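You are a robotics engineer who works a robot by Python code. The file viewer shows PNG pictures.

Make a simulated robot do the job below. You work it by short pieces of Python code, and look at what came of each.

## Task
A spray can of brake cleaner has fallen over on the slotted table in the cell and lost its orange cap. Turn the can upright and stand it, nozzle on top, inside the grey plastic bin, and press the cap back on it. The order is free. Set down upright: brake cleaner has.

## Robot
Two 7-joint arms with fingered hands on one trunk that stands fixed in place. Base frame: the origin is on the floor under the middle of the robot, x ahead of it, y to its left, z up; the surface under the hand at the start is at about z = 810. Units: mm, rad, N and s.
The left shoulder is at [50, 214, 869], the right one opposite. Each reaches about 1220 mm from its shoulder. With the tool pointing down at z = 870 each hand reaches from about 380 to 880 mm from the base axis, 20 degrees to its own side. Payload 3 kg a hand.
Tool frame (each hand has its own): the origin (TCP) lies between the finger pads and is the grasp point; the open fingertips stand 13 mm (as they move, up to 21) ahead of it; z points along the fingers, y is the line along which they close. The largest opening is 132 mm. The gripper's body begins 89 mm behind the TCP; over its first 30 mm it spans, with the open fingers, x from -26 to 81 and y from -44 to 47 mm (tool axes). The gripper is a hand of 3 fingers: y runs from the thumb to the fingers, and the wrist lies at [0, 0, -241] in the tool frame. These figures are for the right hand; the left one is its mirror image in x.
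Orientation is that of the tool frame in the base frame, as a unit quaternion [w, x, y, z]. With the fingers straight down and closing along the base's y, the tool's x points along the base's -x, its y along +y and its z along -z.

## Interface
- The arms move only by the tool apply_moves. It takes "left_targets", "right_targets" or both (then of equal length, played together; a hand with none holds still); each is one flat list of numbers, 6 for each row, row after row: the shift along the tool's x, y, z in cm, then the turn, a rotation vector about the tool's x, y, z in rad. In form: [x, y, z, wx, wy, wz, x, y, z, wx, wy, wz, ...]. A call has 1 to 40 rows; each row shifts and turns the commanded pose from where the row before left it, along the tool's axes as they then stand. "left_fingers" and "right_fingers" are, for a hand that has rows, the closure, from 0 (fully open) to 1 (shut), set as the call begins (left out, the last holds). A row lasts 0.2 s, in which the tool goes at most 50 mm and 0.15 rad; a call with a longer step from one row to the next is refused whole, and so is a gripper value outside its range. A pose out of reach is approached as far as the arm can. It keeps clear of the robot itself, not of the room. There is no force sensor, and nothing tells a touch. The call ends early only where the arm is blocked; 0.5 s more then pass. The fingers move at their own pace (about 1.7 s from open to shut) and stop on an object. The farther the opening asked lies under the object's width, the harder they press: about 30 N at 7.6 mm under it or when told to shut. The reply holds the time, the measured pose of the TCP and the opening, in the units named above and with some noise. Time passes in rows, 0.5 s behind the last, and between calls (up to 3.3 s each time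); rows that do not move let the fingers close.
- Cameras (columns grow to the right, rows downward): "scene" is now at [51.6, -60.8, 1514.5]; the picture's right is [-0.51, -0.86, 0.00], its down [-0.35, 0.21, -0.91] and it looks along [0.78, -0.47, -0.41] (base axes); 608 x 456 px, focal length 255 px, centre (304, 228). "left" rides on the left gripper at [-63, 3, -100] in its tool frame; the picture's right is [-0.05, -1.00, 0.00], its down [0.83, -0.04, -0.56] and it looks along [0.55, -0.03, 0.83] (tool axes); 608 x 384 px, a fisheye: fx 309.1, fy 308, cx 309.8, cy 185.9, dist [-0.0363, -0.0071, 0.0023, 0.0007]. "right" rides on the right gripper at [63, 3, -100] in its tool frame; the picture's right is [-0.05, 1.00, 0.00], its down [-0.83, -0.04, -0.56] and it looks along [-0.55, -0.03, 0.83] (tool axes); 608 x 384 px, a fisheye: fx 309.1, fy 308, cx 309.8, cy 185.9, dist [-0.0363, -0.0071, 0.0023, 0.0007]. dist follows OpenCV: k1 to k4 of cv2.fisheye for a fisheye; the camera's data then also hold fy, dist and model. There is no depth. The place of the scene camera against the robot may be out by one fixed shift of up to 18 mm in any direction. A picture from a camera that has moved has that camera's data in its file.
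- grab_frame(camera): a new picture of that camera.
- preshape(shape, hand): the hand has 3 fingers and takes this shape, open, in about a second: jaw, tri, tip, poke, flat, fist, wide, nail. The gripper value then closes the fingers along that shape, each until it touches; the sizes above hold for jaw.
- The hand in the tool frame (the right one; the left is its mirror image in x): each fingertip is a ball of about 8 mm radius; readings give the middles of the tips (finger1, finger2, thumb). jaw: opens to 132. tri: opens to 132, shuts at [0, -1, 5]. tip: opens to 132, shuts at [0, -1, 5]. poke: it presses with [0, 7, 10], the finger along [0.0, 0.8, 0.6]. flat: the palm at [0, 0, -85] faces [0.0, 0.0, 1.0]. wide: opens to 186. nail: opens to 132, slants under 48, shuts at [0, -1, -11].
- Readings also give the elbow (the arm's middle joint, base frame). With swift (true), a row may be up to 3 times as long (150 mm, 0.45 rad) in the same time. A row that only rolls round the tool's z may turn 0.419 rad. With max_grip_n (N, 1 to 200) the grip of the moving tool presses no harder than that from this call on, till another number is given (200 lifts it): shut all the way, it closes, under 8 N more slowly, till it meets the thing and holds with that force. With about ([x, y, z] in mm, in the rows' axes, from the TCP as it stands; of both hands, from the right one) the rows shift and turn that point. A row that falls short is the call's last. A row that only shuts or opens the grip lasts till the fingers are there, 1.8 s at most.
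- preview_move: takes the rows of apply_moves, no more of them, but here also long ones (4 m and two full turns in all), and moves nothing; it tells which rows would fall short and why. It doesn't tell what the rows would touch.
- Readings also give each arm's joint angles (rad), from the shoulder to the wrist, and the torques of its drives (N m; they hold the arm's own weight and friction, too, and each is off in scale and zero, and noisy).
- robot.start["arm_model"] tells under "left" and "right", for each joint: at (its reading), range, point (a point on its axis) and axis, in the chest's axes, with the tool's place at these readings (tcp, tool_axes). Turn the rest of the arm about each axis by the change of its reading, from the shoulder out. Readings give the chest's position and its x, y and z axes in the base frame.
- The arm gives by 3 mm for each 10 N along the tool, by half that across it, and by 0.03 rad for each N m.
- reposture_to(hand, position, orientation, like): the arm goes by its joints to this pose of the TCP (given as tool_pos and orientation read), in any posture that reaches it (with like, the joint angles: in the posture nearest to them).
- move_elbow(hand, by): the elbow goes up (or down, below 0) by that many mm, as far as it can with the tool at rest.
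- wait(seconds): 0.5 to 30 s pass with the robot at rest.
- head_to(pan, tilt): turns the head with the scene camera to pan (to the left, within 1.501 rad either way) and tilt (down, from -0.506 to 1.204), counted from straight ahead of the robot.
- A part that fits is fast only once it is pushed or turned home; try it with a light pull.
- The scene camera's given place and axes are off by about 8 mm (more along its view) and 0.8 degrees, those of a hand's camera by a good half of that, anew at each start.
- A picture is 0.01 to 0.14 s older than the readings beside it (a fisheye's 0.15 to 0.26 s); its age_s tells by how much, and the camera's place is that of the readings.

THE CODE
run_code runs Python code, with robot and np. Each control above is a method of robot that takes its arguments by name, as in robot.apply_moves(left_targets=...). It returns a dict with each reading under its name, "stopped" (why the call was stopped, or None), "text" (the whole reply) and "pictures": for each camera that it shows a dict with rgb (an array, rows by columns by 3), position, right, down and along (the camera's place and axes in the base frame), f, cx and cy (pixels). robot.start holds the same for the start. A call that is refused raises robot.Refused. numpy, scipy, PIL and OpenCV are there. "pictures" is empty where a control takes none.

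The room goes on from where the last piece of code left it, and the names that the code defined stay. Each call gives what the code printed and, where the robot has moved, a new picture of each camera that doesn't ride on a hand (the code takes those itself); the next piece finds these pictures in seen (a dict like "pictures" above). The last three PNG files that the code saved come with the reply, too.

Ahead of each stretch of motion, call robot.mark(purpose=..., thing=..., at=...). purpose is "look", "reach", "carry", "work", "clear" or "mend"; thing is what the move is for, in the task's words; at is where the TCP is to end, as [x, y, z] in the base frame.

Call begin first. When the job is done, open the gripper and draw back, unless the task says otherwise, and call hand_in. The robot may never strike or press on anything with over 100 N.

Request:
begin()

```text
The code runs in /workdir/runs/start0.
time: 0.0
left_tool_pos: [433.9, -49.7, 1237.5]
left_orientation: [0.0, 0.235, 0.972, -0.001]
left_opening: 131.8
left_shape: jaw
left_fingertips: [[-12.4, 74.2, 5.2], [12.3, 74.0, 4.4], [0.0, -75.4, 3.5]]
left_joint angles: [-0.585, 0.082, -0.007, 0.222, 0.016, 0.668, 1.691]
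left_joint torques: [-0.21, -13.8, 1.72, -4.81, 0.02, 0.04, -0.21]
left_elbow: [228.8, 92.5, 1494.6]
right_tool_pos: [351.8, -400.1, 1238.0]
right_orientation: [0.0, 0.235, 0.972, 0.0]
right_opening: 132.0
right_shape: jaw
right_fingertips: [[12.1, 74.4, 4.8], [-12.1, 73.6, 4.9], [-0.1, -74.5, 3.8]]
right_joint angles: [0.562, -0.019, -0.003, 0.321, 0.007, 0.637, -1.656]
right_joint torques: [0.16, -8.32, 0.92, -5.93, 0.11, 0.06, 0.02]
right_elbow: [138.9, -268.1, 1511.9]
chest position: [0.1, 0.8, 954.2]
chest axes: [[1.0, 0.0, 0.0], [0.0, 1.0, 0.0], [0.0, 0.0, 1.0]]
head pan, tilt: [-0.539, 0.421]
at 0 s; pictures: scene
```

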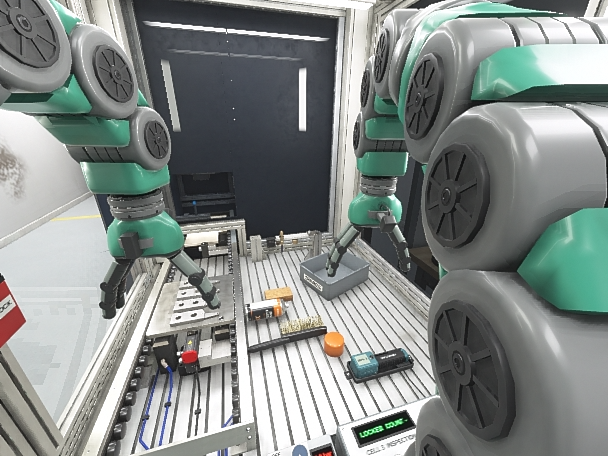

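```python
from PIL import Image
import json
print(robot.start.keys())
print(robot.start['text'])
print(robot.start['arm_model'])
def save(p,name,scale=2,crop=None):
    im=Image.fromarray(p['rgb'])
    if crop: im=im.crop(crop)
    im=im.resize((int(im.width*scale),int(im.height*scale)),Image.LANCZOS)
    im.save(name)
P={}
for c in ['scene','left','right']:
    r=robot.grab_frame(camera=c)
    P[c]=r['pictures'][c]
    print({k:v for k,v in P[c].items() if k!='rgb'})
save(P['scene'],'s.png',4,(220,220,450,440))
save(P['left'],'l.png')
save(P['right'],'r.png')
```

```text
dict_keys(['stopped', 'text', 'time', 'left_tool_pos', 'left_orientation', 'left_opening', 'left_shape', 'left_fingertips', 'left_joint angles', 'left_joint torques', 'left_elbow', 'right_tool_pos', 'right_orientation', 'right_opening', 'right_shape', 'right_fingertips', 'right_joint angles', 'right_joint torques', 'right_elbow', 'chest position', 'chest axes', 'head pan, tilt', 'pictures', 'arm_model'])
time: 0.0
left_tool_pos: [433.9, -49.7, 1237.5]
left_orientation: [0.0, 0.235, 0.972, -0.001]
left_opening: 131.8
left_shape: jaw
left_fingertips: [[-12.4, 74.2, 5.2], [12.3, 74.0, 4.4], [0.0, -75.4, 3.5]]
left_joint angles: [-0.585, 0.082, -0.007, 0.222, 0.016, 0.668, 1.691]
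left_joint torques: [-0.21, -13.8, 1.72, -4.81, 0.02, 0.04, -0.21]
left_elbow: [228.8, 92.5, 1494.6]
right_tool_pos: [351.8, -400.1, 1238.0]
right_orientation: [0.0, 0.235, 0.972, 0.0]
right_opening: 132.0
right_shape: jaw
right_fingertips: [[12.1, 74.4, 4.8], [-12.1, 73.6, 4.9], [-0.1, -74.5, 3.8]]
right_joint angles: [0.562, -0.019, -0.003, 0.321, 0.007, 0.637, -1.656]
right_joint torques: [0.16, -8.32, 0.92, -5.93, 0.11, 0.06, 0.02]
right_elbow: [138.9, -268.1, 1511.9]
chest position: [0.1, 0.8, 954.2]
chest axes: [[1.0, 0.0, 0.0], [0.0, 1.0, 0.0], [0.0, 0.0, 1.0]]
head pan, tilt: [-0.539, 0.421]
{'left': {'at': [-0.58469, 0.08203, -0.00768, 0.22218, 0.01641, 0.66898, 1.69192], 'range': [[-2.46091, 2.46091], [-0.41888, 0.64577], [-0.62832, 0.62832], [-0.29671, 0.64577], [-2.86234, 2.86234], [-0.68068, 0.68068], [-3.00197, 3.00197]], 'point': [[50.0, 213.8, -85.0], [65.5, 203.5, 150.2], [96.0, 182.6, 297.2], [227.8, 90.3, 543.0], [284.6, 51.7, 575.0], [433.6, -49.2, 525.7], [433.6, -49.2, 465.7]], 'axis': [[0.0, 0.0, 1.0], [1.656, 2.5016, 0.0], [-1.6174, 1.0707, 0.4876], [2.2202, 3.3267, 0.0597], [-0.7505, 0.5084, -0.4223], [1.6826, 2.4837, 0.0001], [0.0002, -0.0002, 1.0]], 'slides': [False, False, False, False, False, False, False], 'tcp': [433.6, -49.2, 284.3], 'tool_axes': [[-0.8896, 0.4567, 0.0002], [0.4567, 0.8896, 0.0001], [-0.0002, 0.0002, -1.0]]}, 'right': {'at': [0.562, -0.01868, -0.00367, 0.32097, 0.00785, 0.63792, -1.65632], 'range': [[-2.46091, 2.46091], [-0.41888, 0.64577], [-0.62832, 0.62832], [-0.29671, 0.64577], [-2.86234, 2.86234], [-0.68068, 0.68068], [-3.00197, 3.00197]], 'point': [[50.0, -213.7, -85.0], [46.4, -211.5, 151.5], [39.4, -206.7, 302.7], [139.5, -267.6, 561.3], [199.9, -305.5, 586.8], [351.8, -400.7, 525.9], [351.8, -400.7, 465.9]], 'axis':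 [[0.0, 0.0, -1.0], [1.5988, 2.5385, 0.0], [1.6897, -1.0642, 0.1119], [2.133, 3.3837, -0.0292], [0.798, -0.5001, 0.3364], [1.5931, 2.542, 0.0002], [0.0002, 0.0, -1.0]], 'slides': [False, False, False, False, False, False, False], 'tcp': [351.9, -400.7, 284.6], 'tool_axes': [[-0.8896, 0.4568, -0.0002], [0.4568, 0.8896, 0.0001], [0.0002, 0.0, -1.0]]}}
{'position': array([  51.6,  -60.8, 1514.5]), 'right': array([-0.5134, -0.8582,  0.    ]), 'down': array([-0.3502,  0.2095, -0.913 ]), 'along': array([ 0.7835, -0.4687, -0.4081]), 'f': 255.2, 'cx': 304.0, 'cy': 228.0, 'age_s': 0.033}
{'position': array([ 491.5,  -75.1, 1337.6]), 'right': array([-0.4084, -0.9128,  0.    ]), 'down': array([-0.7595,  0.3399,  0.5546]), 'along': array([-0.5063,  0.2264, -0.8321]), 'f': 309.1, 'cx': 309.8, 'cy': 185.9, 'fy': 308.0, 'dist': array([-0.0363, -0.0071,  0.0023,  0.0007]), 'model': 'fisheye', 'age_s': 0.211}
{'position': array([ 295.7, -369.9, 1339.4]), 'right': array([0.5028, 0.8644, 0.0012]), 'down': array([ 0.7184, -0.4186,  0.5556]), 'along': array([ 0.4807, -0.2785, -0.8314]), 'f': 309.1, 'cx': 309.8, 'cy': 185.9, 'fy': 308.0, 'dist': array([-0.0363, -0.0071,  0.0023,  0.0007]), 'model': 'fisheye', 'age_s': 0.224}
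at 0 s; pictures: s.png, l.png, r.png
```

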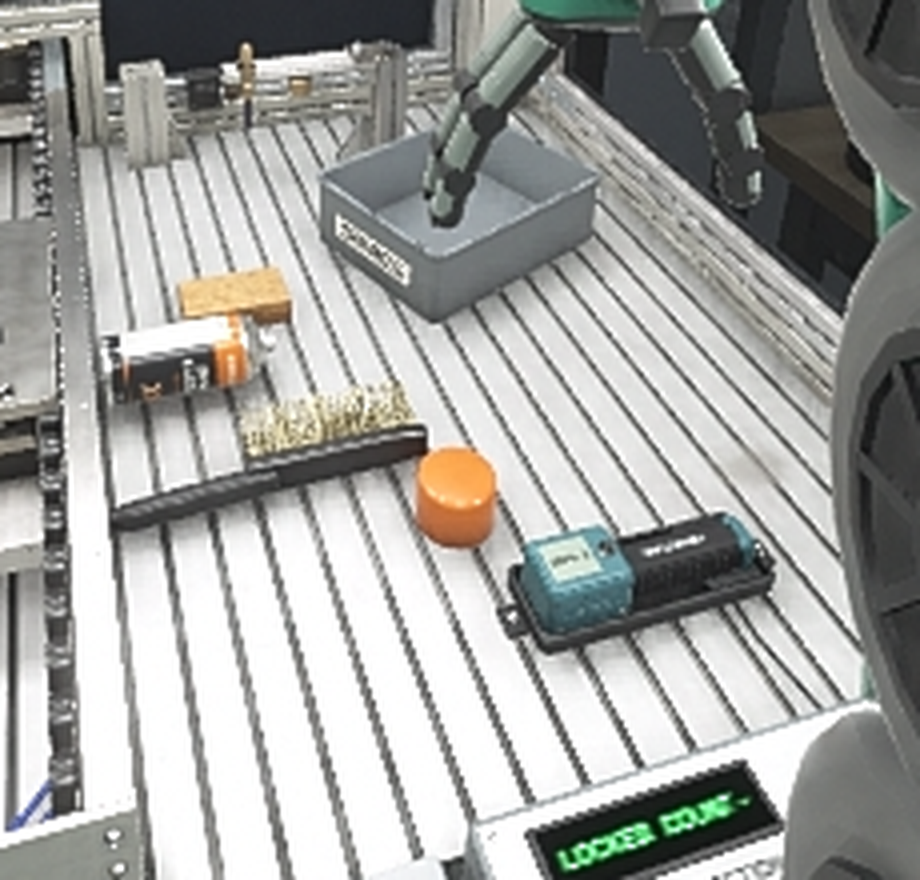

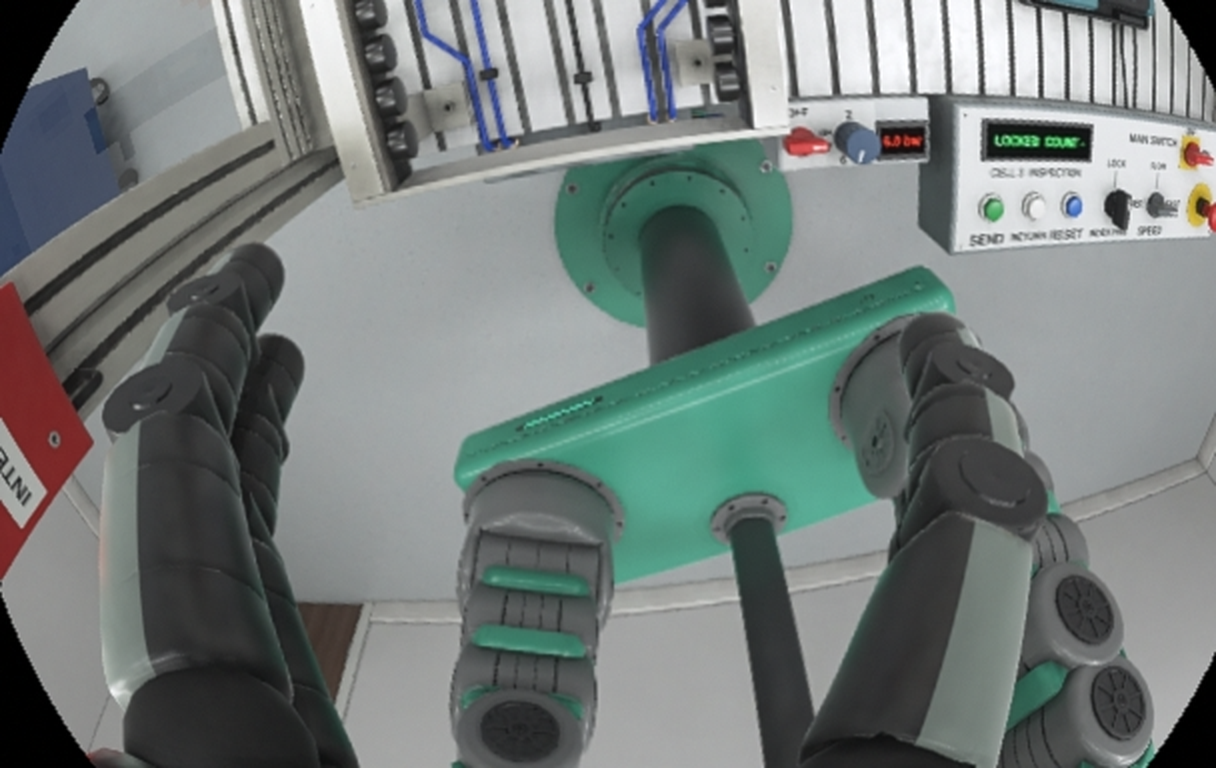

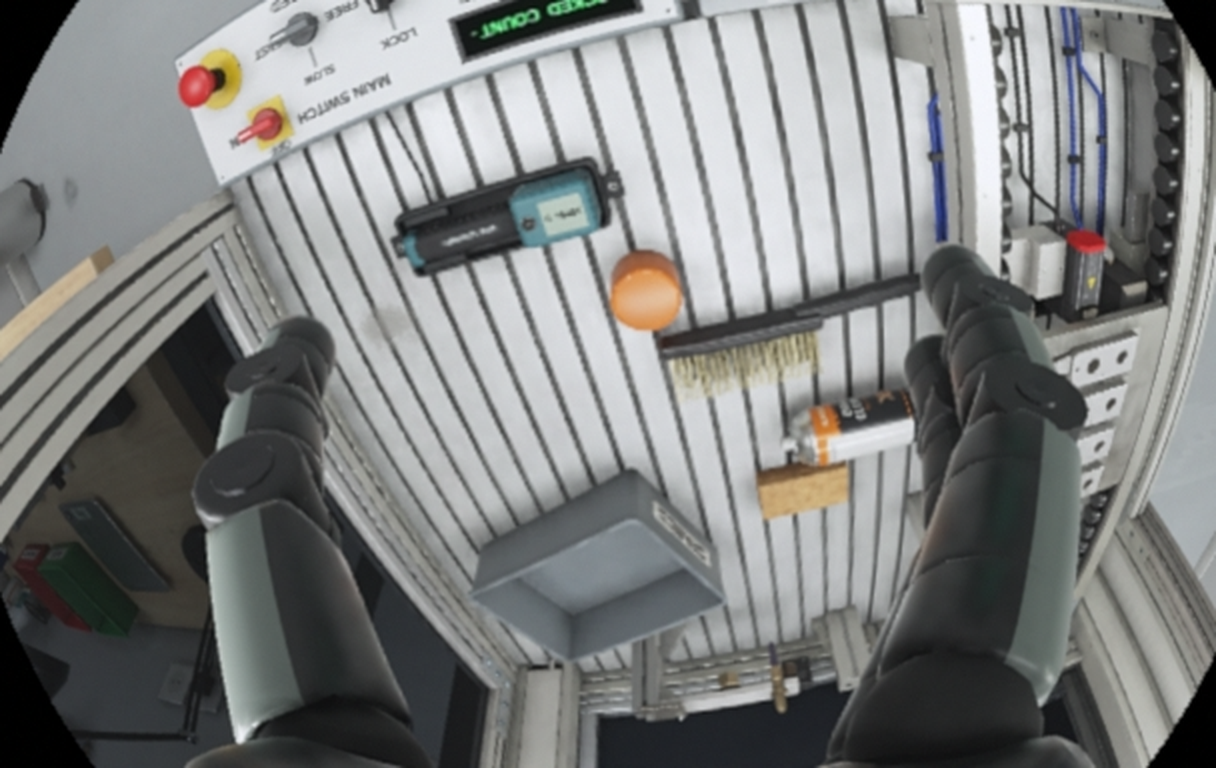

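```python
import cv2
from scipy.spatial.transform import Rotation as Rot
from scipy.optimize import least_squares
def ray(p,u,v):
    if p.get('model')=='fisheye':
        K=np.array([[p['f'],0,p['cx']],[0,p['fy'],p['cy']],[0,0,1]])
        xd=(u-p['cx'])/p['f']; yd=(v-p['cy'])/p['fy']
        td=np.hypot(xd,yd); t=td; k=p['dist']
        for i in range(20):
            f=t*(1+k[0]*t**2+k[1]*t**4+k[2]*t**6+k[3]*t**8)-td
            df=1+3*k[0]*t**2+5*k[1]*t**4+7*k[2]*t**6+9*k[3]*t**8
            t-=f/df
        s=np.sin(t)/max(td,1e-9)
        d=xd*s*p['right']+yd*s*p['down']+np.cos(t)*p['along']
    else:
        d=(u-p['cx'])/p['f']*p['right']+(v-p['cy'])/p['f']*p['down']+p['along']
    return np.array(p['position'],float),d/np.linalg.norm(d)
def proj(p,X):
    X=np.atleast_2d(np.array(X,float))-p['position']
    x=X@p['right'];y=X@p['down'];z=X@p['along']
    if p.get('model')=='fisheye':
        r=np.hypot(x,y);t=np.arctan2(r,z);k=p['dist']
        td=t*(1+k[0]*t**2+k[1]*t**4+k[2]*t**6+k[3]*t**8)
        return np.c_[p['cx']+p['f']*td*x/np.maximum(r,1e-9),p['cy']+p['fy']*td*y/np.maximum(r,1e-9)]
    return np.c_[p['cx']+p['f']*x/z,p['cy']+p['f']*y/z]
def onz(p,u,v,z):
    o,d=ray(p,u,v); return o+d*(z-o[2])/d[2]
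def tri(*obs):
    A=np.zeros((3,3));b=np.zeros(3);rs=[]
    for p,u,v in obs:
        o,d=ray(p,u,v);M=np.eye(3)-np.outer(d,d);A+=M;b+=M@o;rs.append((o,M))
    X=np.linalg.solve(A,b)
    return X.round(1),[round(np.linalg.norm(M@(X-o)),1) for o,M in rs]
def zoom(p,name,box,scale=8,pts=None,step=10,lines=None):
    x0,y0,x1,y1=box
    im=p['rgb'][y0:y1,x0:x1]
    im=cv2.resize(im,None,fx=scale,fy=scale,interpolation=cv2.INTER_CUBIC)
    im=np.ascontiguousarray(im)
    # pixel coordinate u: centre of pixel i is i
    for x in range((x0//step+1)*step,x1,step):
        X=int((x-x0+0.5)*scale); cv2.line(im,(X,0),(X,8),(255,0,0),1); cv2.putText(im,str(x),(X-12,20),0,0.4,(255,0,0),1)
    for y in range((y0//step+1)*step,y1,step):
        Y=int((y-y0+0.5)*scale); cv2.line(im,(0,Y),(8,Y),(255,0,0),1); cv2.putText(im,str(y),(10,Y+4),0,0.4,(255,0,0),1)
    if pts is not None:
        for u,v in pts:
            cv2.circle(im,(int((u-x0+0.5)*scale),int((v-y0+0.5)*scale)),1,(0,255,0),-1)
    Image.fromarray(im).save(name)
def avg(c,n=6):
    ps=[robot.grab_frame(camera=c)['pictures'][c] for i in range(n)]
    p=dict(ps[-1]); p['rgb']=np.mean([q['rgb'].astype(float) for q in ps],0).round().astype(np.uint8)
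    for k in ['position','right','down','along']: p[k]=np.mean([q[k] for q in ps],0)
    return p
S0=avg('scene');R0=avg('right')
zoom(S0,'s.png',(235,240,380,370),8)
zoom(R0,'r.png',(295,110,480,275),6)
zoom(R0,'r2.png',(220,215,400,370),6)
```

```text
at 0 s; pictures: s.png, r.png, r2.png
```

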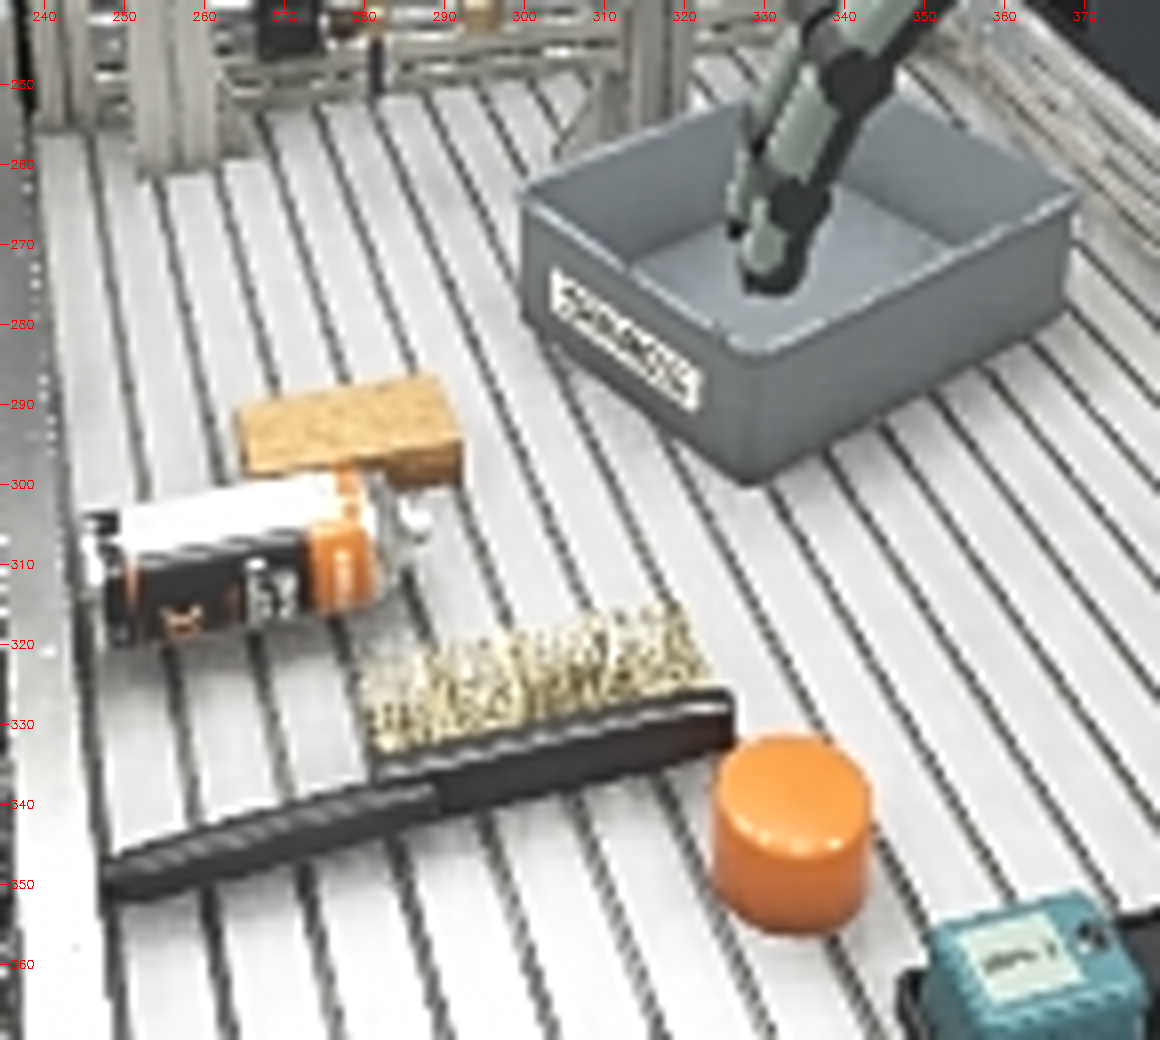

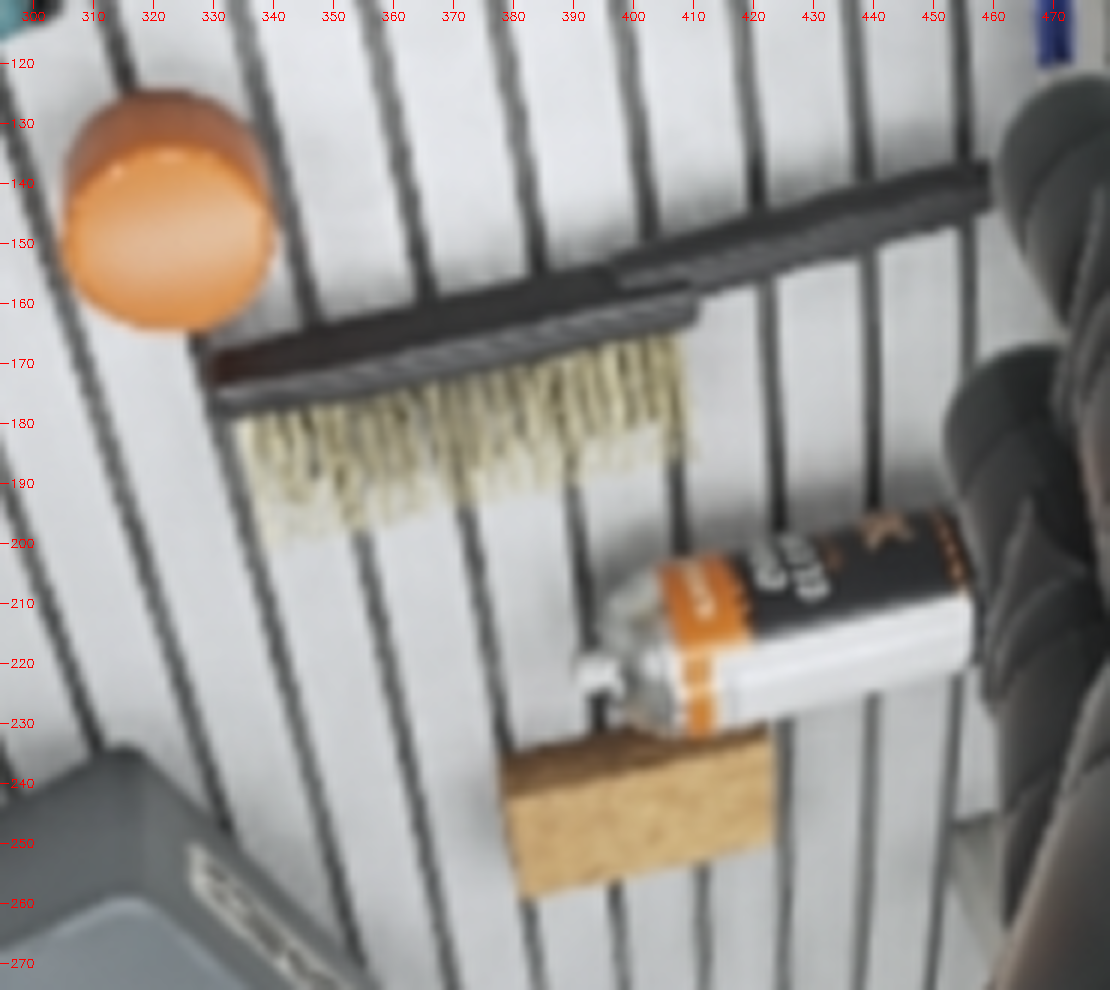

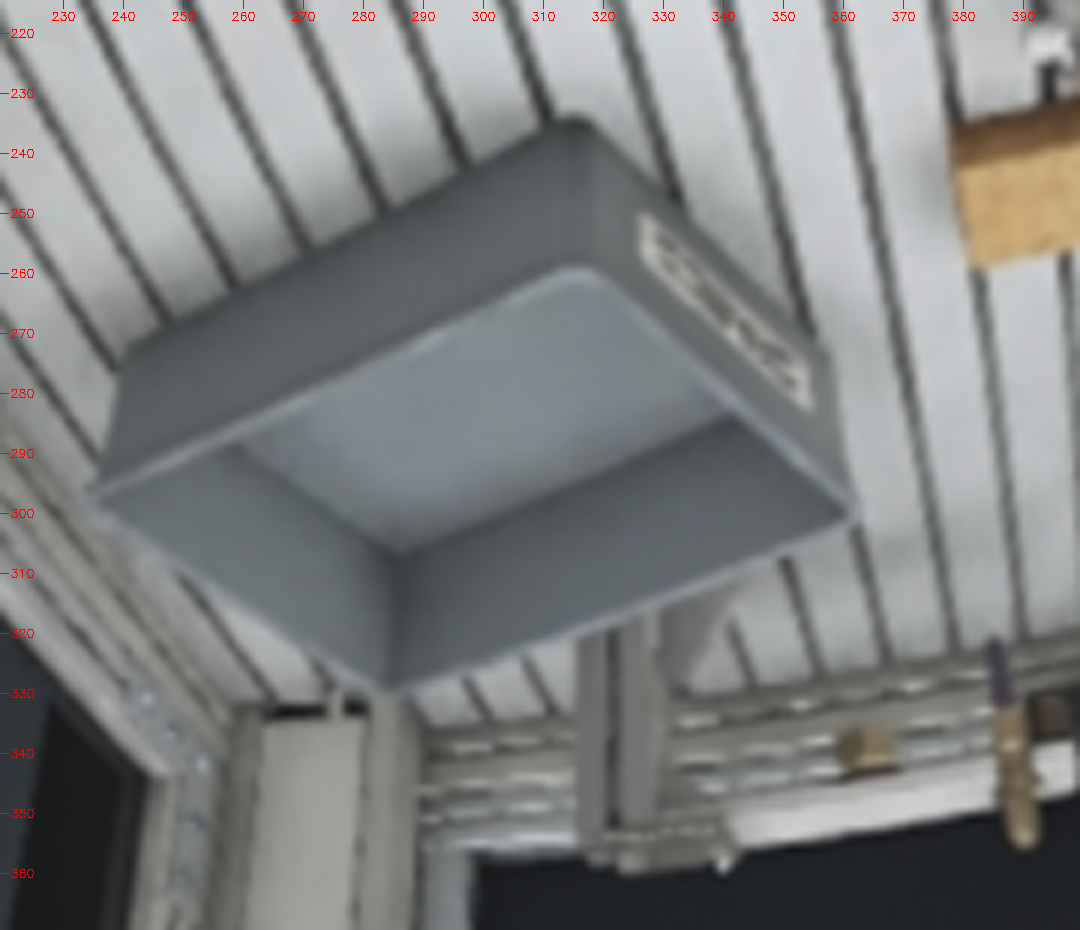

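```python
pairs={'binNearTop':((328,283.5),(315.5,259.5)),'binNearBot':((328,300),(315.5,234)),'binLeftTop':((299.5,263.5),(362,300)),'binRightTop':((369.5,264),(234,297)),
'binRightBot':((367.5,278),(241,273)),'binLeftBot':((300,279.5),(358,275)),
'blockFarL':((264,290.5),(424,251)),'blockFarR':((289,286),(381.5,259.5)),'blockNearR':((292.3,294),(379,243)),'blockNearRbot':((292.3,299.7),(378,236)),
'nozzle':((286.5,304.5),(394,222)),'capTop':((333.5,338.8),(322.7,149.5)),'brushEndTop':((326,326),(329,178)),}
for k,(a,b) in pairs.items(): print(k,tri((S0,*a),(R0,*b)), onz(S0,*a,810).round(),onz(R0,*b,810).round())
def plan(p,z,name,xr=(200,1100),yr=(-800,100),s=1.2):
    xs=np.arange(xr[1],xr[0],-1/s);ys=np.arange(yr[1],yr[0],-1/s)
    Y,X=np.meshgrid(ys,xs)
    uv=proj(p,np.c_[X.ravel(),Y.ravel(),np.full(X.size,z)]).astype(np.float32)
    im=cv2.remap(p['rgb'],uv[:,0].reshape(X.shape),uv[:,1].reshape(X.shape),cv2.INTER_CUBIC)
    st=100 if xr[1]-xr[0]>400 else 20
    for x in range(int(np.ceil(xr[0]/st)*st),xr[1],st):
        r=int((xr[1]-x)*s);cv2.line(im,(0,r),(15,r),(255,0,0),1);cv2.putText(im,str(x),(15,r+4),0,0.4,(255,0,0),1)
        for y in range(int(np.ceil(yr[0]/st)*st),yr[1],st):
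            c=int((yr[1]-y)*s);cv2.drawMarker(im,(c,r),(255,0,0),cv2.MARKER_CROSS,6,1)
    for y in range(int(np.ceil(yr[0]/st)*st),yr[1],st):
        c=int((yr[1]-y)*s);cv2.line(im,(c,0),(c,15),(255,0,0),1);cv2.putText(im,str(y),(c-15,27),0,0.4,(255,0,0),1)
    Image.fromarray(im).save(name)
plan(S0,810,'ps.png');plan(R0,810,'pr.png')
```

```text
binNearTop (array([ 815.9, -650.4,  803.6]), [np.float64(5.8), np.float64(5.8)]) [ 817. -646.  810.] [ 802. -647.  810.]
binNearBot (array([ 793.5, -637. ,  732.4]), [np.float64(4.7), np.float64(4.7)]) [ 725. -580.  810.] [ 725. -604.  810.]
binLeftTop (array([1025.8, -616.2,  815.4]), [np.float64(1.4), np.float64(1.4)]) [1031. -620.  810.] [1036. -619.  810.]
binRightTop (array([  937.2, -1042.7,   717.6]), [np.float64(8.5), np.float64(8.5)]) [ 842. -926.  810.] [ 835. -946.  810.]
binRightBot (array([ 827.2, -917.9,  732.5]), [np.float64(6.9), np.float64(6.9)]) [ 756. -830.  810.] [ 754. -851.  810.]
binLeftBot (array([1024.5, -617.5,  716.8]), [np.float64(1.3), np.float64(1.3)]) [ 909. -552.  810.] [ 917. -581.  810.]
blockFarL (array([ 972.2, -394.7,  770.5]), [np.float64(2.6), np.float64(2.6)]) [ 919. -376.  810.] [ 929. -393.  810.]
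blockFarR (array([ 951.5, -515.5,  759. ]), [np.float64(0.6), np.float64(0.6)]) [ 892. -485.  810.] [ 893. -503.  810.]
blockNearR (array([ 878.1, -495. ,  768.1]), [np.float64(2.5), np.float64(2.5)]) [ 835. -471.  810.] [ 832. -486.  810.]
blockNearRbot (array([ 880. , -494.2,  736.9]), [np.float64(0.5), np.float64(0.5)]) [ 803. -454.  810.] [ 809. -479.  810.]
nozzle (array([ 812.8, -431.9,  785.1]), [np.float64(1.7), np.float64(1.7)]) [ 789. -419.  810.] [ 787. -429.  810.]
capTop (array([ 546.8, -480.7,  809.9]), [np.float64(5.9), np.float64(5.9)]) [ 553. -478.  810.] [ 541. -483.  810.]
brushEndTop (array([ 626.8, -507.8,  783.7]), [np.float64(6.7), np.float64(6.7)]) [ 613. -490.  810.] [ 605. -504.  810.]
at 0 s; pictures: ps.png, pr.png
```

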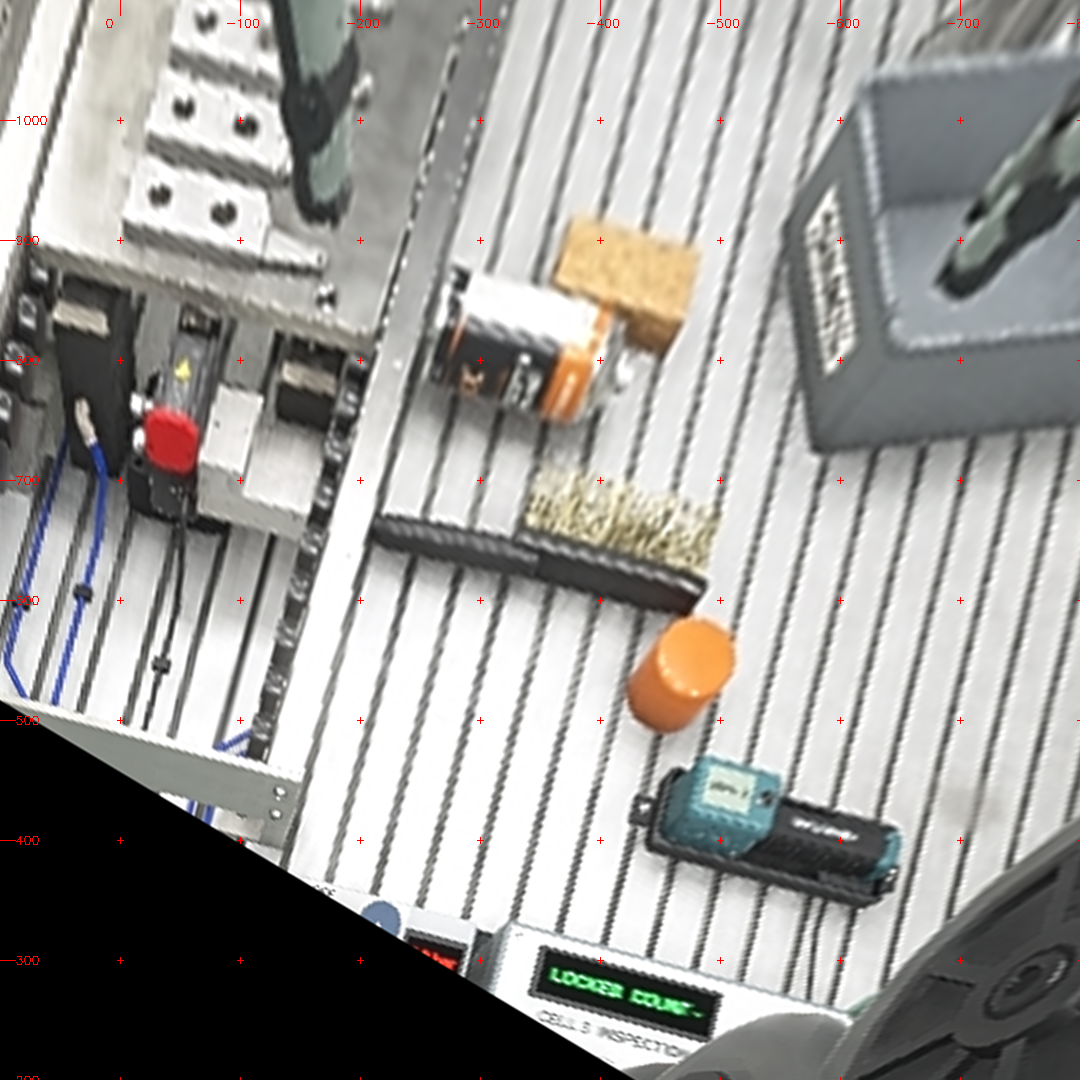

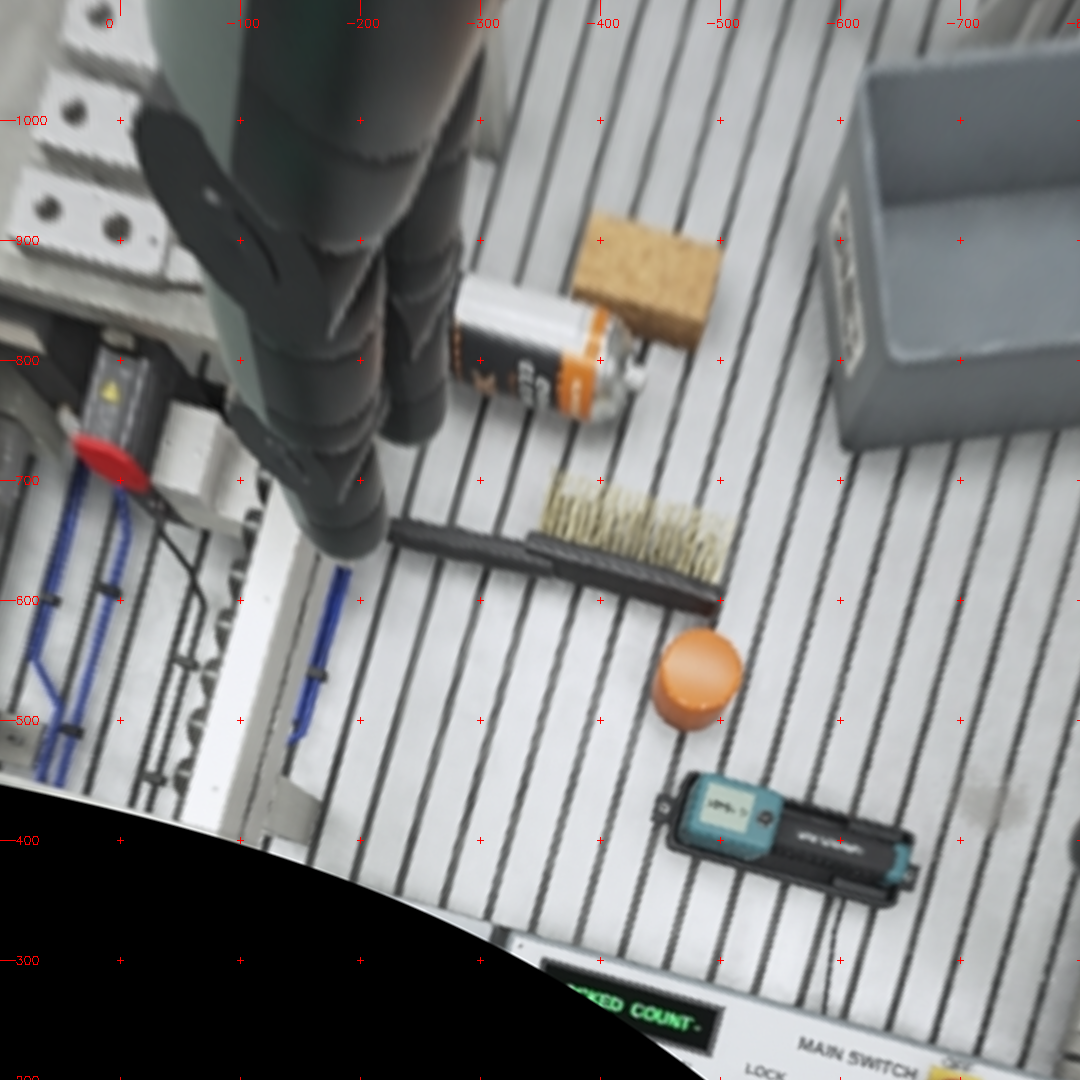

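```python
L0=avg('left')
zoom(L0,'l.png',(370,0,608,140),6)
zoom(R0,'r.png',(80,0,380,150),5)
zoom(S0,'s.png',(270,340,440,456),8)
```

```text
at 0 s; pictures: l.png, r.png, s.png
```

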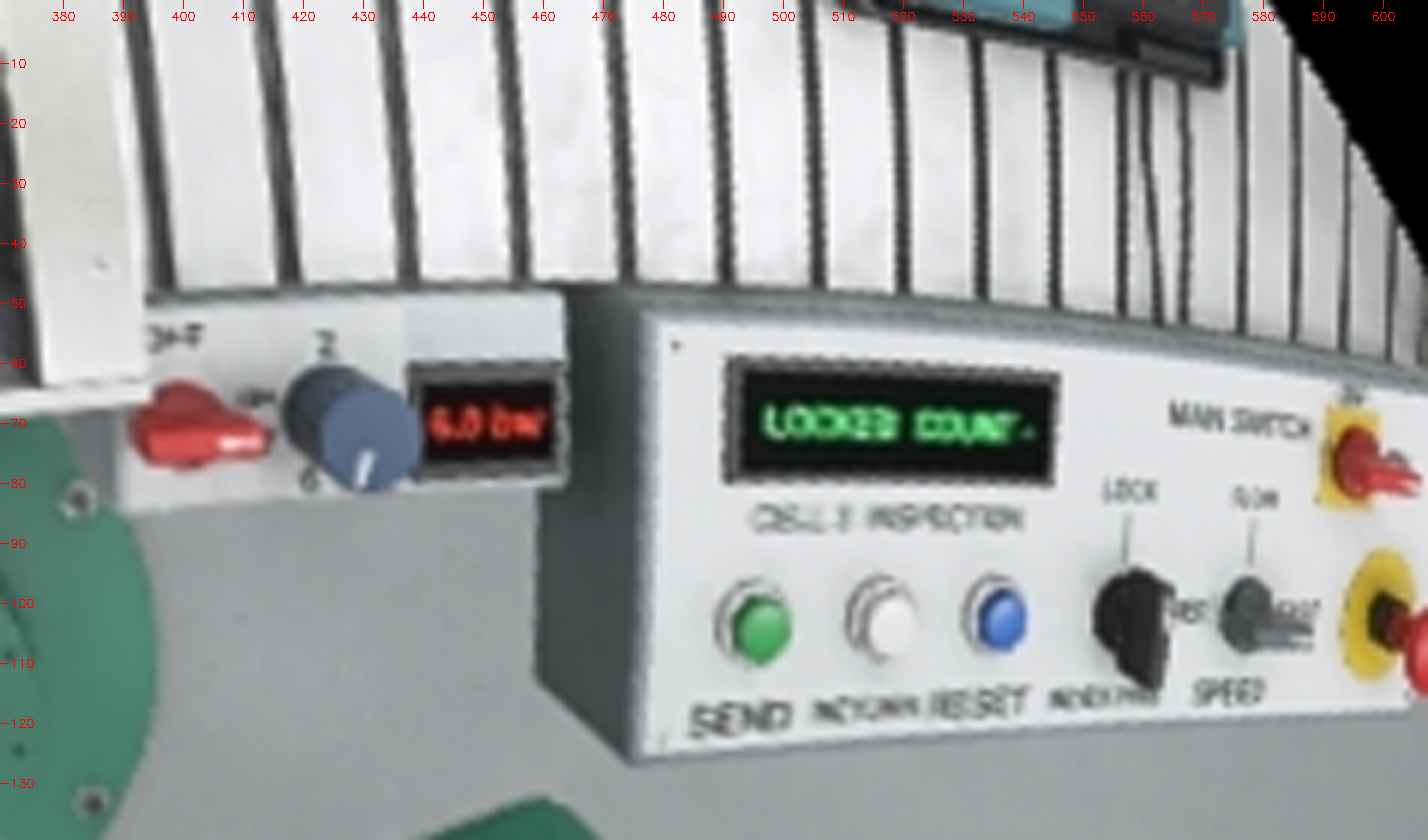

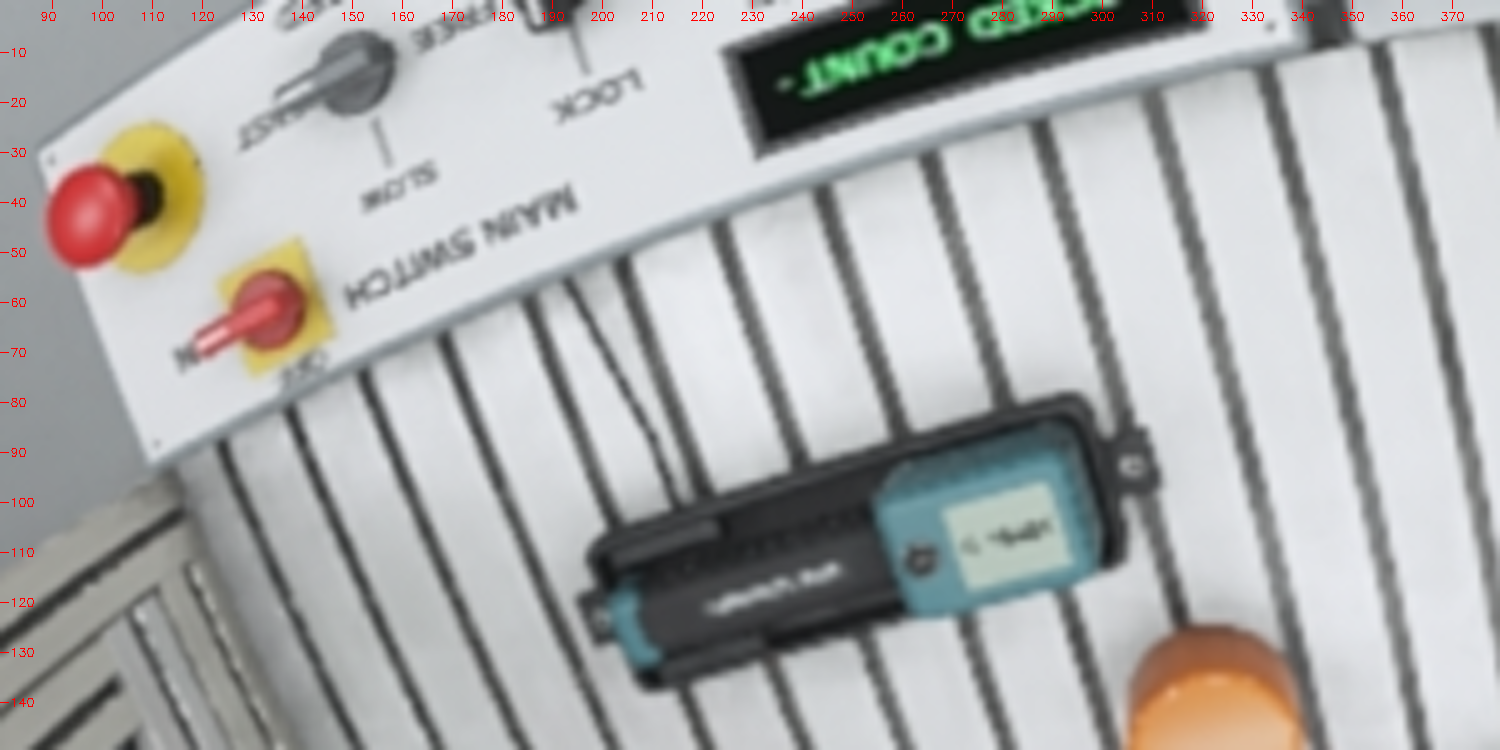

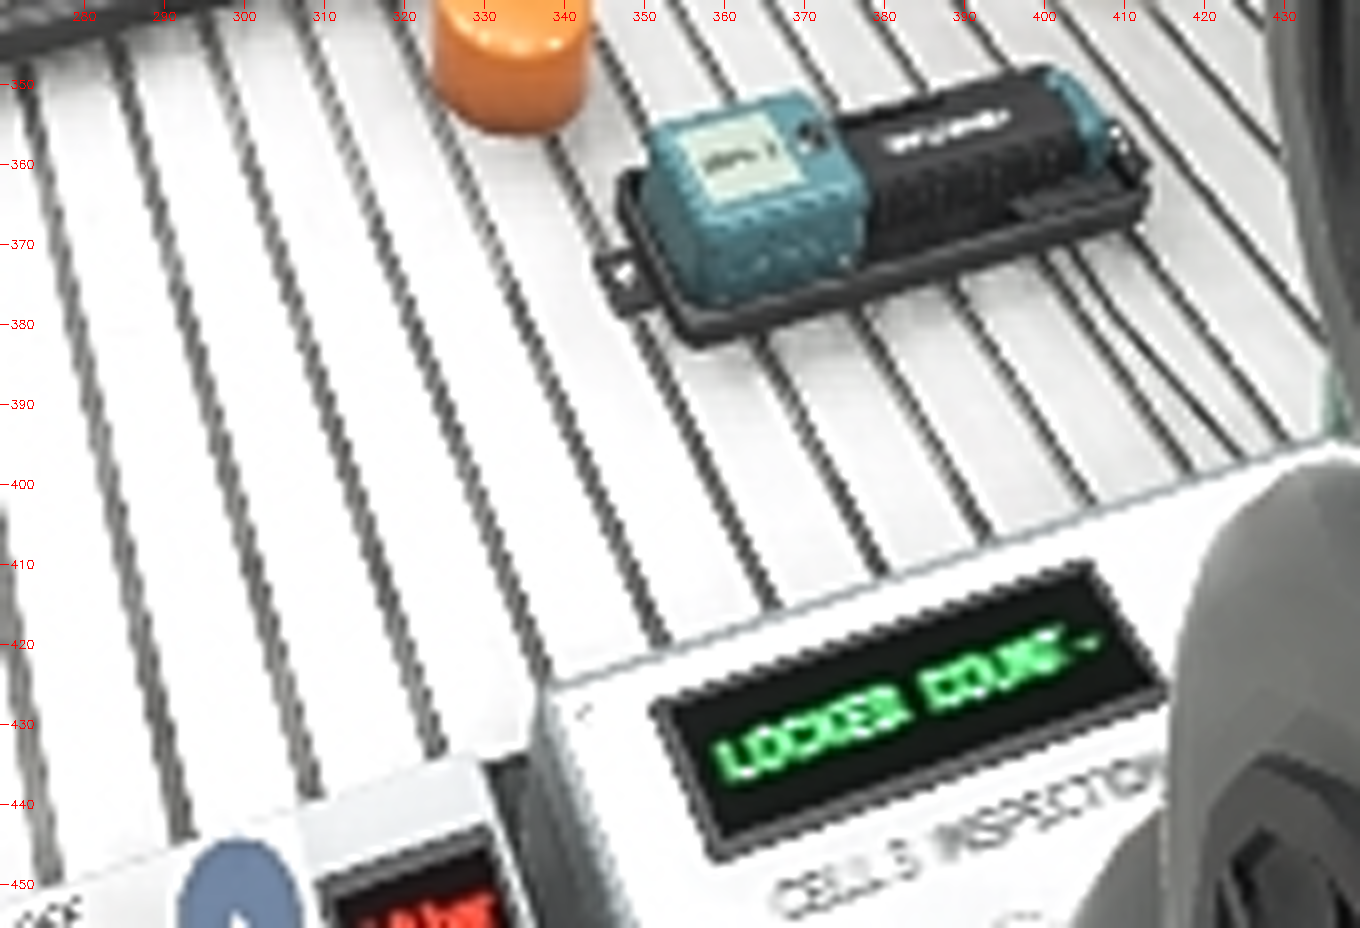

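```python
zoom(S0,'s.png',(310,220,430,300),10)
zoom(S0,'s2.png',(90,250,230,330),9)
def Q2R(q): return Rot.from_quat([q[1],q[2],q[3],q[0]]).as_matrix()
st=robot.start
tips=[]
for h in ['left','right']:
    Rm=Q2R(st[h+'_orientation']);p=np.array(st[h+'_tool_pos'])
    for t in st[h+'_fingertips']:
        X=p+Rm@np.array(t);tips.append(X);print(h,X.round(1),proj(S0,X).round(1), proj(R0 if h=='right' else L0,X).round(1))
zoom(S0,'s.png',(310,220,430,300),10,pts=proj(S0,tips))
zoom(S0,'s2.png',(90,250,230,330),9,pts=proj(S0,tips))
print(tri((L0,482,57),(R0,333.5,5),(S0,342.5,428.7)),tri((L0,482,57),(R0,333.5,5)))
print(tri((L0,541,71.5),(R0,237,16.8),(S0,406,420)),tri((L0,541,71.5),(R0,237,16.8)))
print(tri((L0,546.3,61.5),(R0,231,31.5),(S0,405.5,409.3)),tri((L0,546.3,61.5),(R0,231,31.5)))
```

```text
left [ 478.8   10.6 1232.2] [[132.  303.4]] [[136.7 139.4]]
left [ 456.8   21.7 1233. ] [[123.2 313.9]] [[147.7 188.6]]
left [ 399.5 -116.8 1234.1] [[223.4 303.6]] [[478.  182.3]]
right [ 375.  -328.4 1233.2] [[336.9 273.2]] [[486.1 140.9]]
right [ 396.2 -340.2 1233.1] [[335.1 266.5]] [[473.4 187.4]]
right [ 317.9 -466.4 1234.2] [[409.1 266.6]] [[149.2 181.2]]
(array([ 313. , -332.4,  828.8]), [np.float64(4.8), np.float64(3.0), np.float64(7.4)]) (array([ 312.2, -335.8,  831.7]), [np.float64(1.0), np.float64(1.0)])
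(array([ 248.4, -474.9,  832.9]), [np.float64(5.1), np.float64(1.7), np.float64(5.9)]) (array([ 249.1, -476. ,  837.9]), [np.float64(2.1), np.float64(2.1)])
(array([ 265.3, -496.4,  831.3]), [np.float64(5.4), np.float64(3.4), np.float64(7.0)]) (array([ 264.8, -499.2,  833.9]), [np.float64(2.7), np.float64(2.7)])
at 0 s; pictures: s.png, s2.png
```

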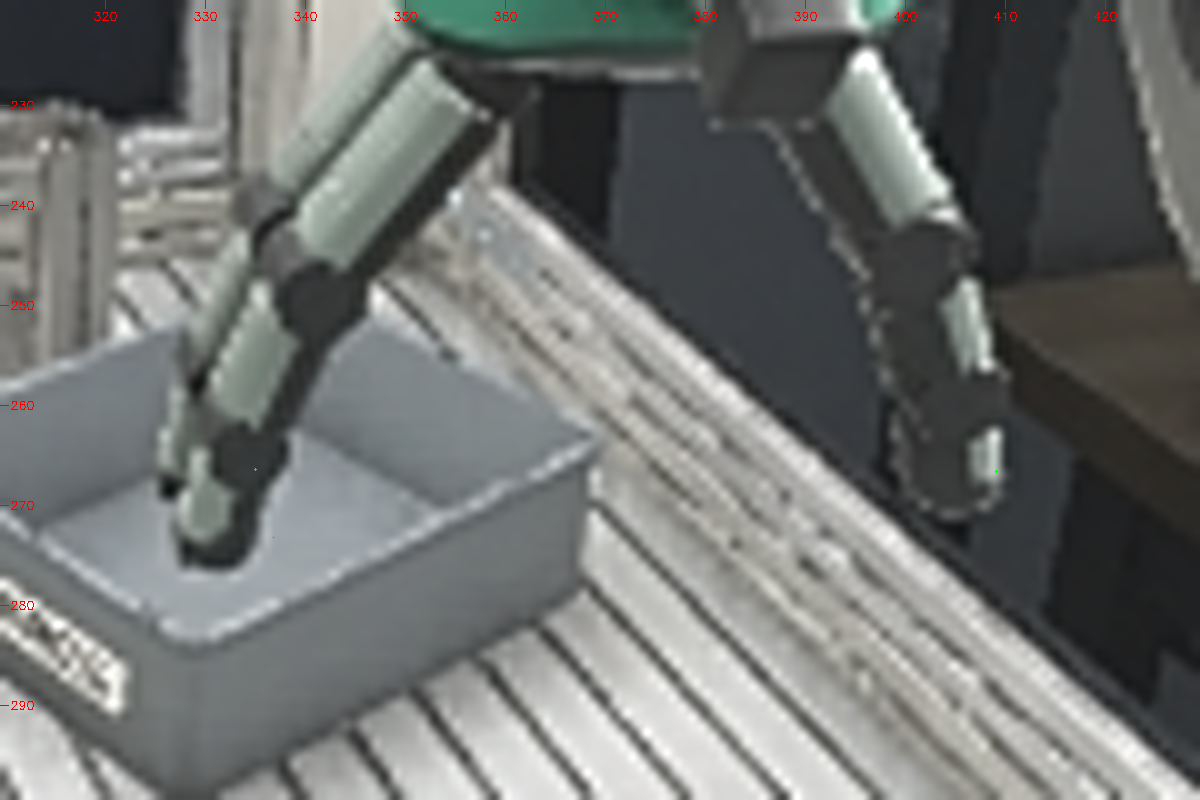

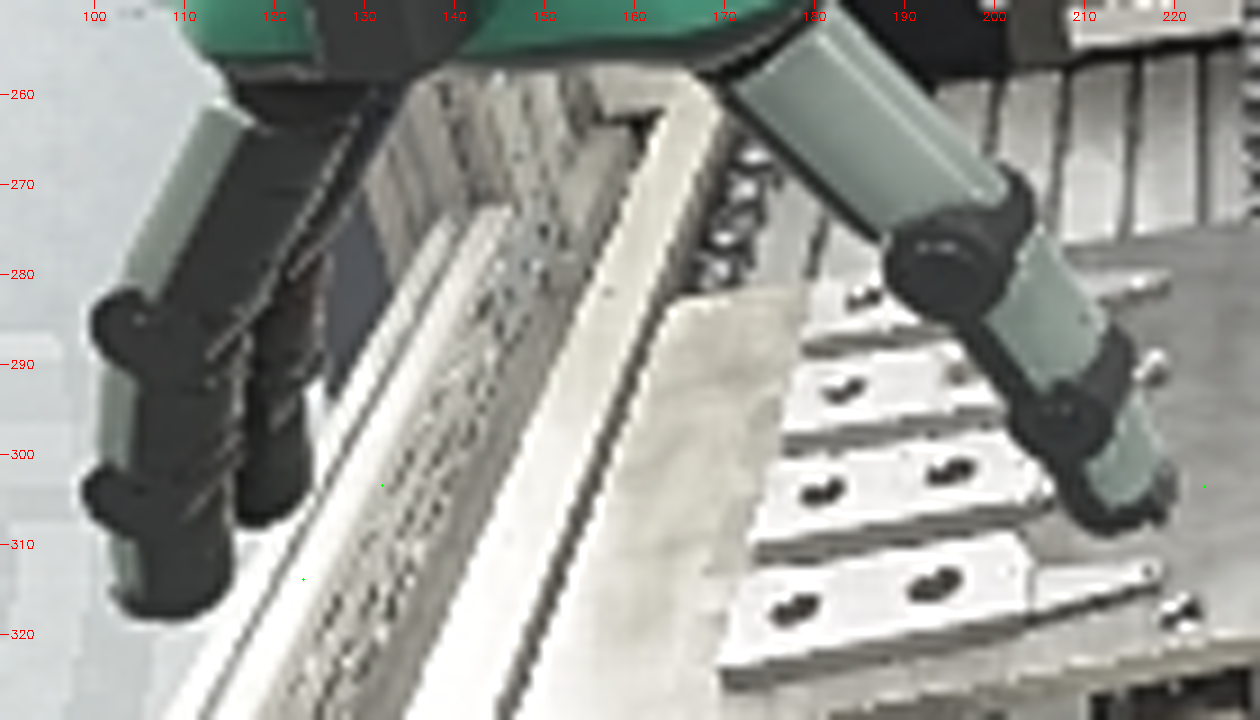

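```python
def adj(p,d):
    q=dict(p);Rm=Rot.from_rotvec(d[3:6]).as_matrix()
    q['position']=p['position']+d[:3]
    for k in ['right','down','along']: q[k]=Rm@p[k]
    return q
tipobs=[(119,303),(108.5,313),(214.5,304),(331.3,272),(329.3,265.5),(404.3,266.3)]
feat={k:{'S':a,'R':b} for k,(a,b) in pairs.items()}
feat.update({'screw':{'L':(482,57),'R':(333.5,5),'S':(342.5,428.7)},'dash':{'L':(541,71.5),'R':(237,16.8),'S':(406,420)},'dispc':{'L':(546.3,61.5),'R':(231,31.5),'S':(405.5,409.3)},
'tealbtn':{'R':(263.5,111.3),'S':(371,356.5)},'tealscrew':{'R':(306,92.5),'S':(347.5,373.7)},'lcd1':{'R':(289.5,96),'S':(357.7,365.2)},'lcd2':{'R':(272,117.5),'S':(365,353.5)},
'msw':{'L':(589,83),'R':(139.5,46.7)},'lockline':{'L':(557.3,85.5),'R':(196.5,14)},'slowline':{'L':(578.3,85.5),'R':(157.5,32.5)},})
ontable=['binNearBot','binRightBot','binLeftBot','blockNearRbot']
keys=list(feat)
C0={'S':S0,'L':L0,'R':R0}
X0=np.array([tri(*[(C0[c],*uv) for c,uv in feat[k].items()])[0] for k in keys])
def res(x,full=False):
    C={'S':adj(S0,x[0:6]),'L':adj(L0,x[6:12]),'R':adj(R0,x[12:18])};zt=x[18];X=x[19:].reshape(-1,3)
    r=[x[0:3]/12,x[3:6]/0.01,x[6:9]/3,x[9:12]/0.006,x[12:15]/3,x[15:18]/0.006]
    r.append((proj(C['S'],tips)-np.array(tipobs)).ravel()/1.0)
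    for k,Xk in zip(keys,X):
        for c,uv in feat[k].items(): r.append((proj(C[c],Xk)[0]-uv)/0.8)
        if k in ontable: r.append([(Xk[2]-zt)/2])
    return np.concatenate(r)
sol=least_squares(res,np.r_[np.zeros(18),790,X0.ravel()])
x=sol.x;print(x[:19].round(3),sol.cost)
cov=np.linalg.inv(sol.jac.T@sol.jac);print('sd',np.sqrt(np.diag(cov))[:19].round(3))
for k,Xk in zip(keys,x[19:].reshape(-1,3)): print(k,Xk.round(1))
S1=adj(S0,x[:6]);L1=adj(L0,x[6:12]);R1=adj(R0,x[12:18]);zt=x[18]
print((proj(S1,tips)-np.array(tipobs)).round(1))
plan(S1,zt,'ps.png',xr=(250,1150),yr=(-1000,-100));plan(R1,zt,'pr.png',xr=(250,1150),yr=(-1000,-100))
```

```text
[-1.38000e-01 -9.22400e+00 -1.19670e+01 -9.00000e-03 -8.00000e-03
 -8.00000e-03 -1.07600e+00 -6.81000e-01 -8.60000e-02 -0.00000e+00
  2.00000e-03 -4.00000e-03  2.26000e+00  3.52000e-01 -1.50000e-02
 -2.00000e-03  4.00000e-03  6.00000e-03  8.06369e+02] 10.4917179370679
sd [2.2940e+00 2.9000e+00 2.5750e+00 4.0000e-03 6.0000e-03 5.0000e-03
 2.7150e+00 2.5930e+00 2.8180e+00 4.0000e-03 5.0000e-03 5.0000e-03
 2.3360e+00 2.5270e+00 2.5360e+00 5.0000e-03 5.0000e-03 4.0000e-03
 1.3075e+01]
binNearTop [ 739.6 -609.4  877.2]
binNearBot [ 728.5 -602.8  806.3]
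binLeftTop [ 917.3 -575.9  893.4]
binRightTop [ 787.3 -889.   859. ]
binRightBot [ 759.  -852.3  806.5]
binLeftBot [ 918.8 -578.2  806.4]
blockFarL [ 900.  -389.3  830.4]
blockFarR [ 869.2 -494.5  829.7]
blockNearR [ 808.5 -478.2  832.7]
blockNearRbot [ 810.1 -477.2  806.3]
nozzle [ 758.2 -423.8  840. ]
capTop [ 526.3 -475.1  844.4]
brushEndTop [ 595.6 -497.8  827.8]
screw [ 311.4 -335.9  835.2]
dash [ 247.3 -476.5  838. ]
dispc [ 263.8 -498.3  836.2]
tealbtn [ 408.6 -522.9  855.7]
tealscrew [ 427.6 -453.1  808.8]
lcd1 [ 409.1 -472.5  851.5]
lcd2 [ 426.3 -517.3  853.4]
msw [ 178.1 -653.1  834. ]
lockline [ 200.7 -530.4  832.5]
slowline [ 181.3 -608.1  832.8]
[[ 0.1  0.2]
 [ 0.8  0.8]
 [-0.9 -0.9]
 [-0.3  0.4]
 [ 0.   0.1]
 [ 0.2 -0.6]]
at 0 s; pictures: ps.png, pr.png
```

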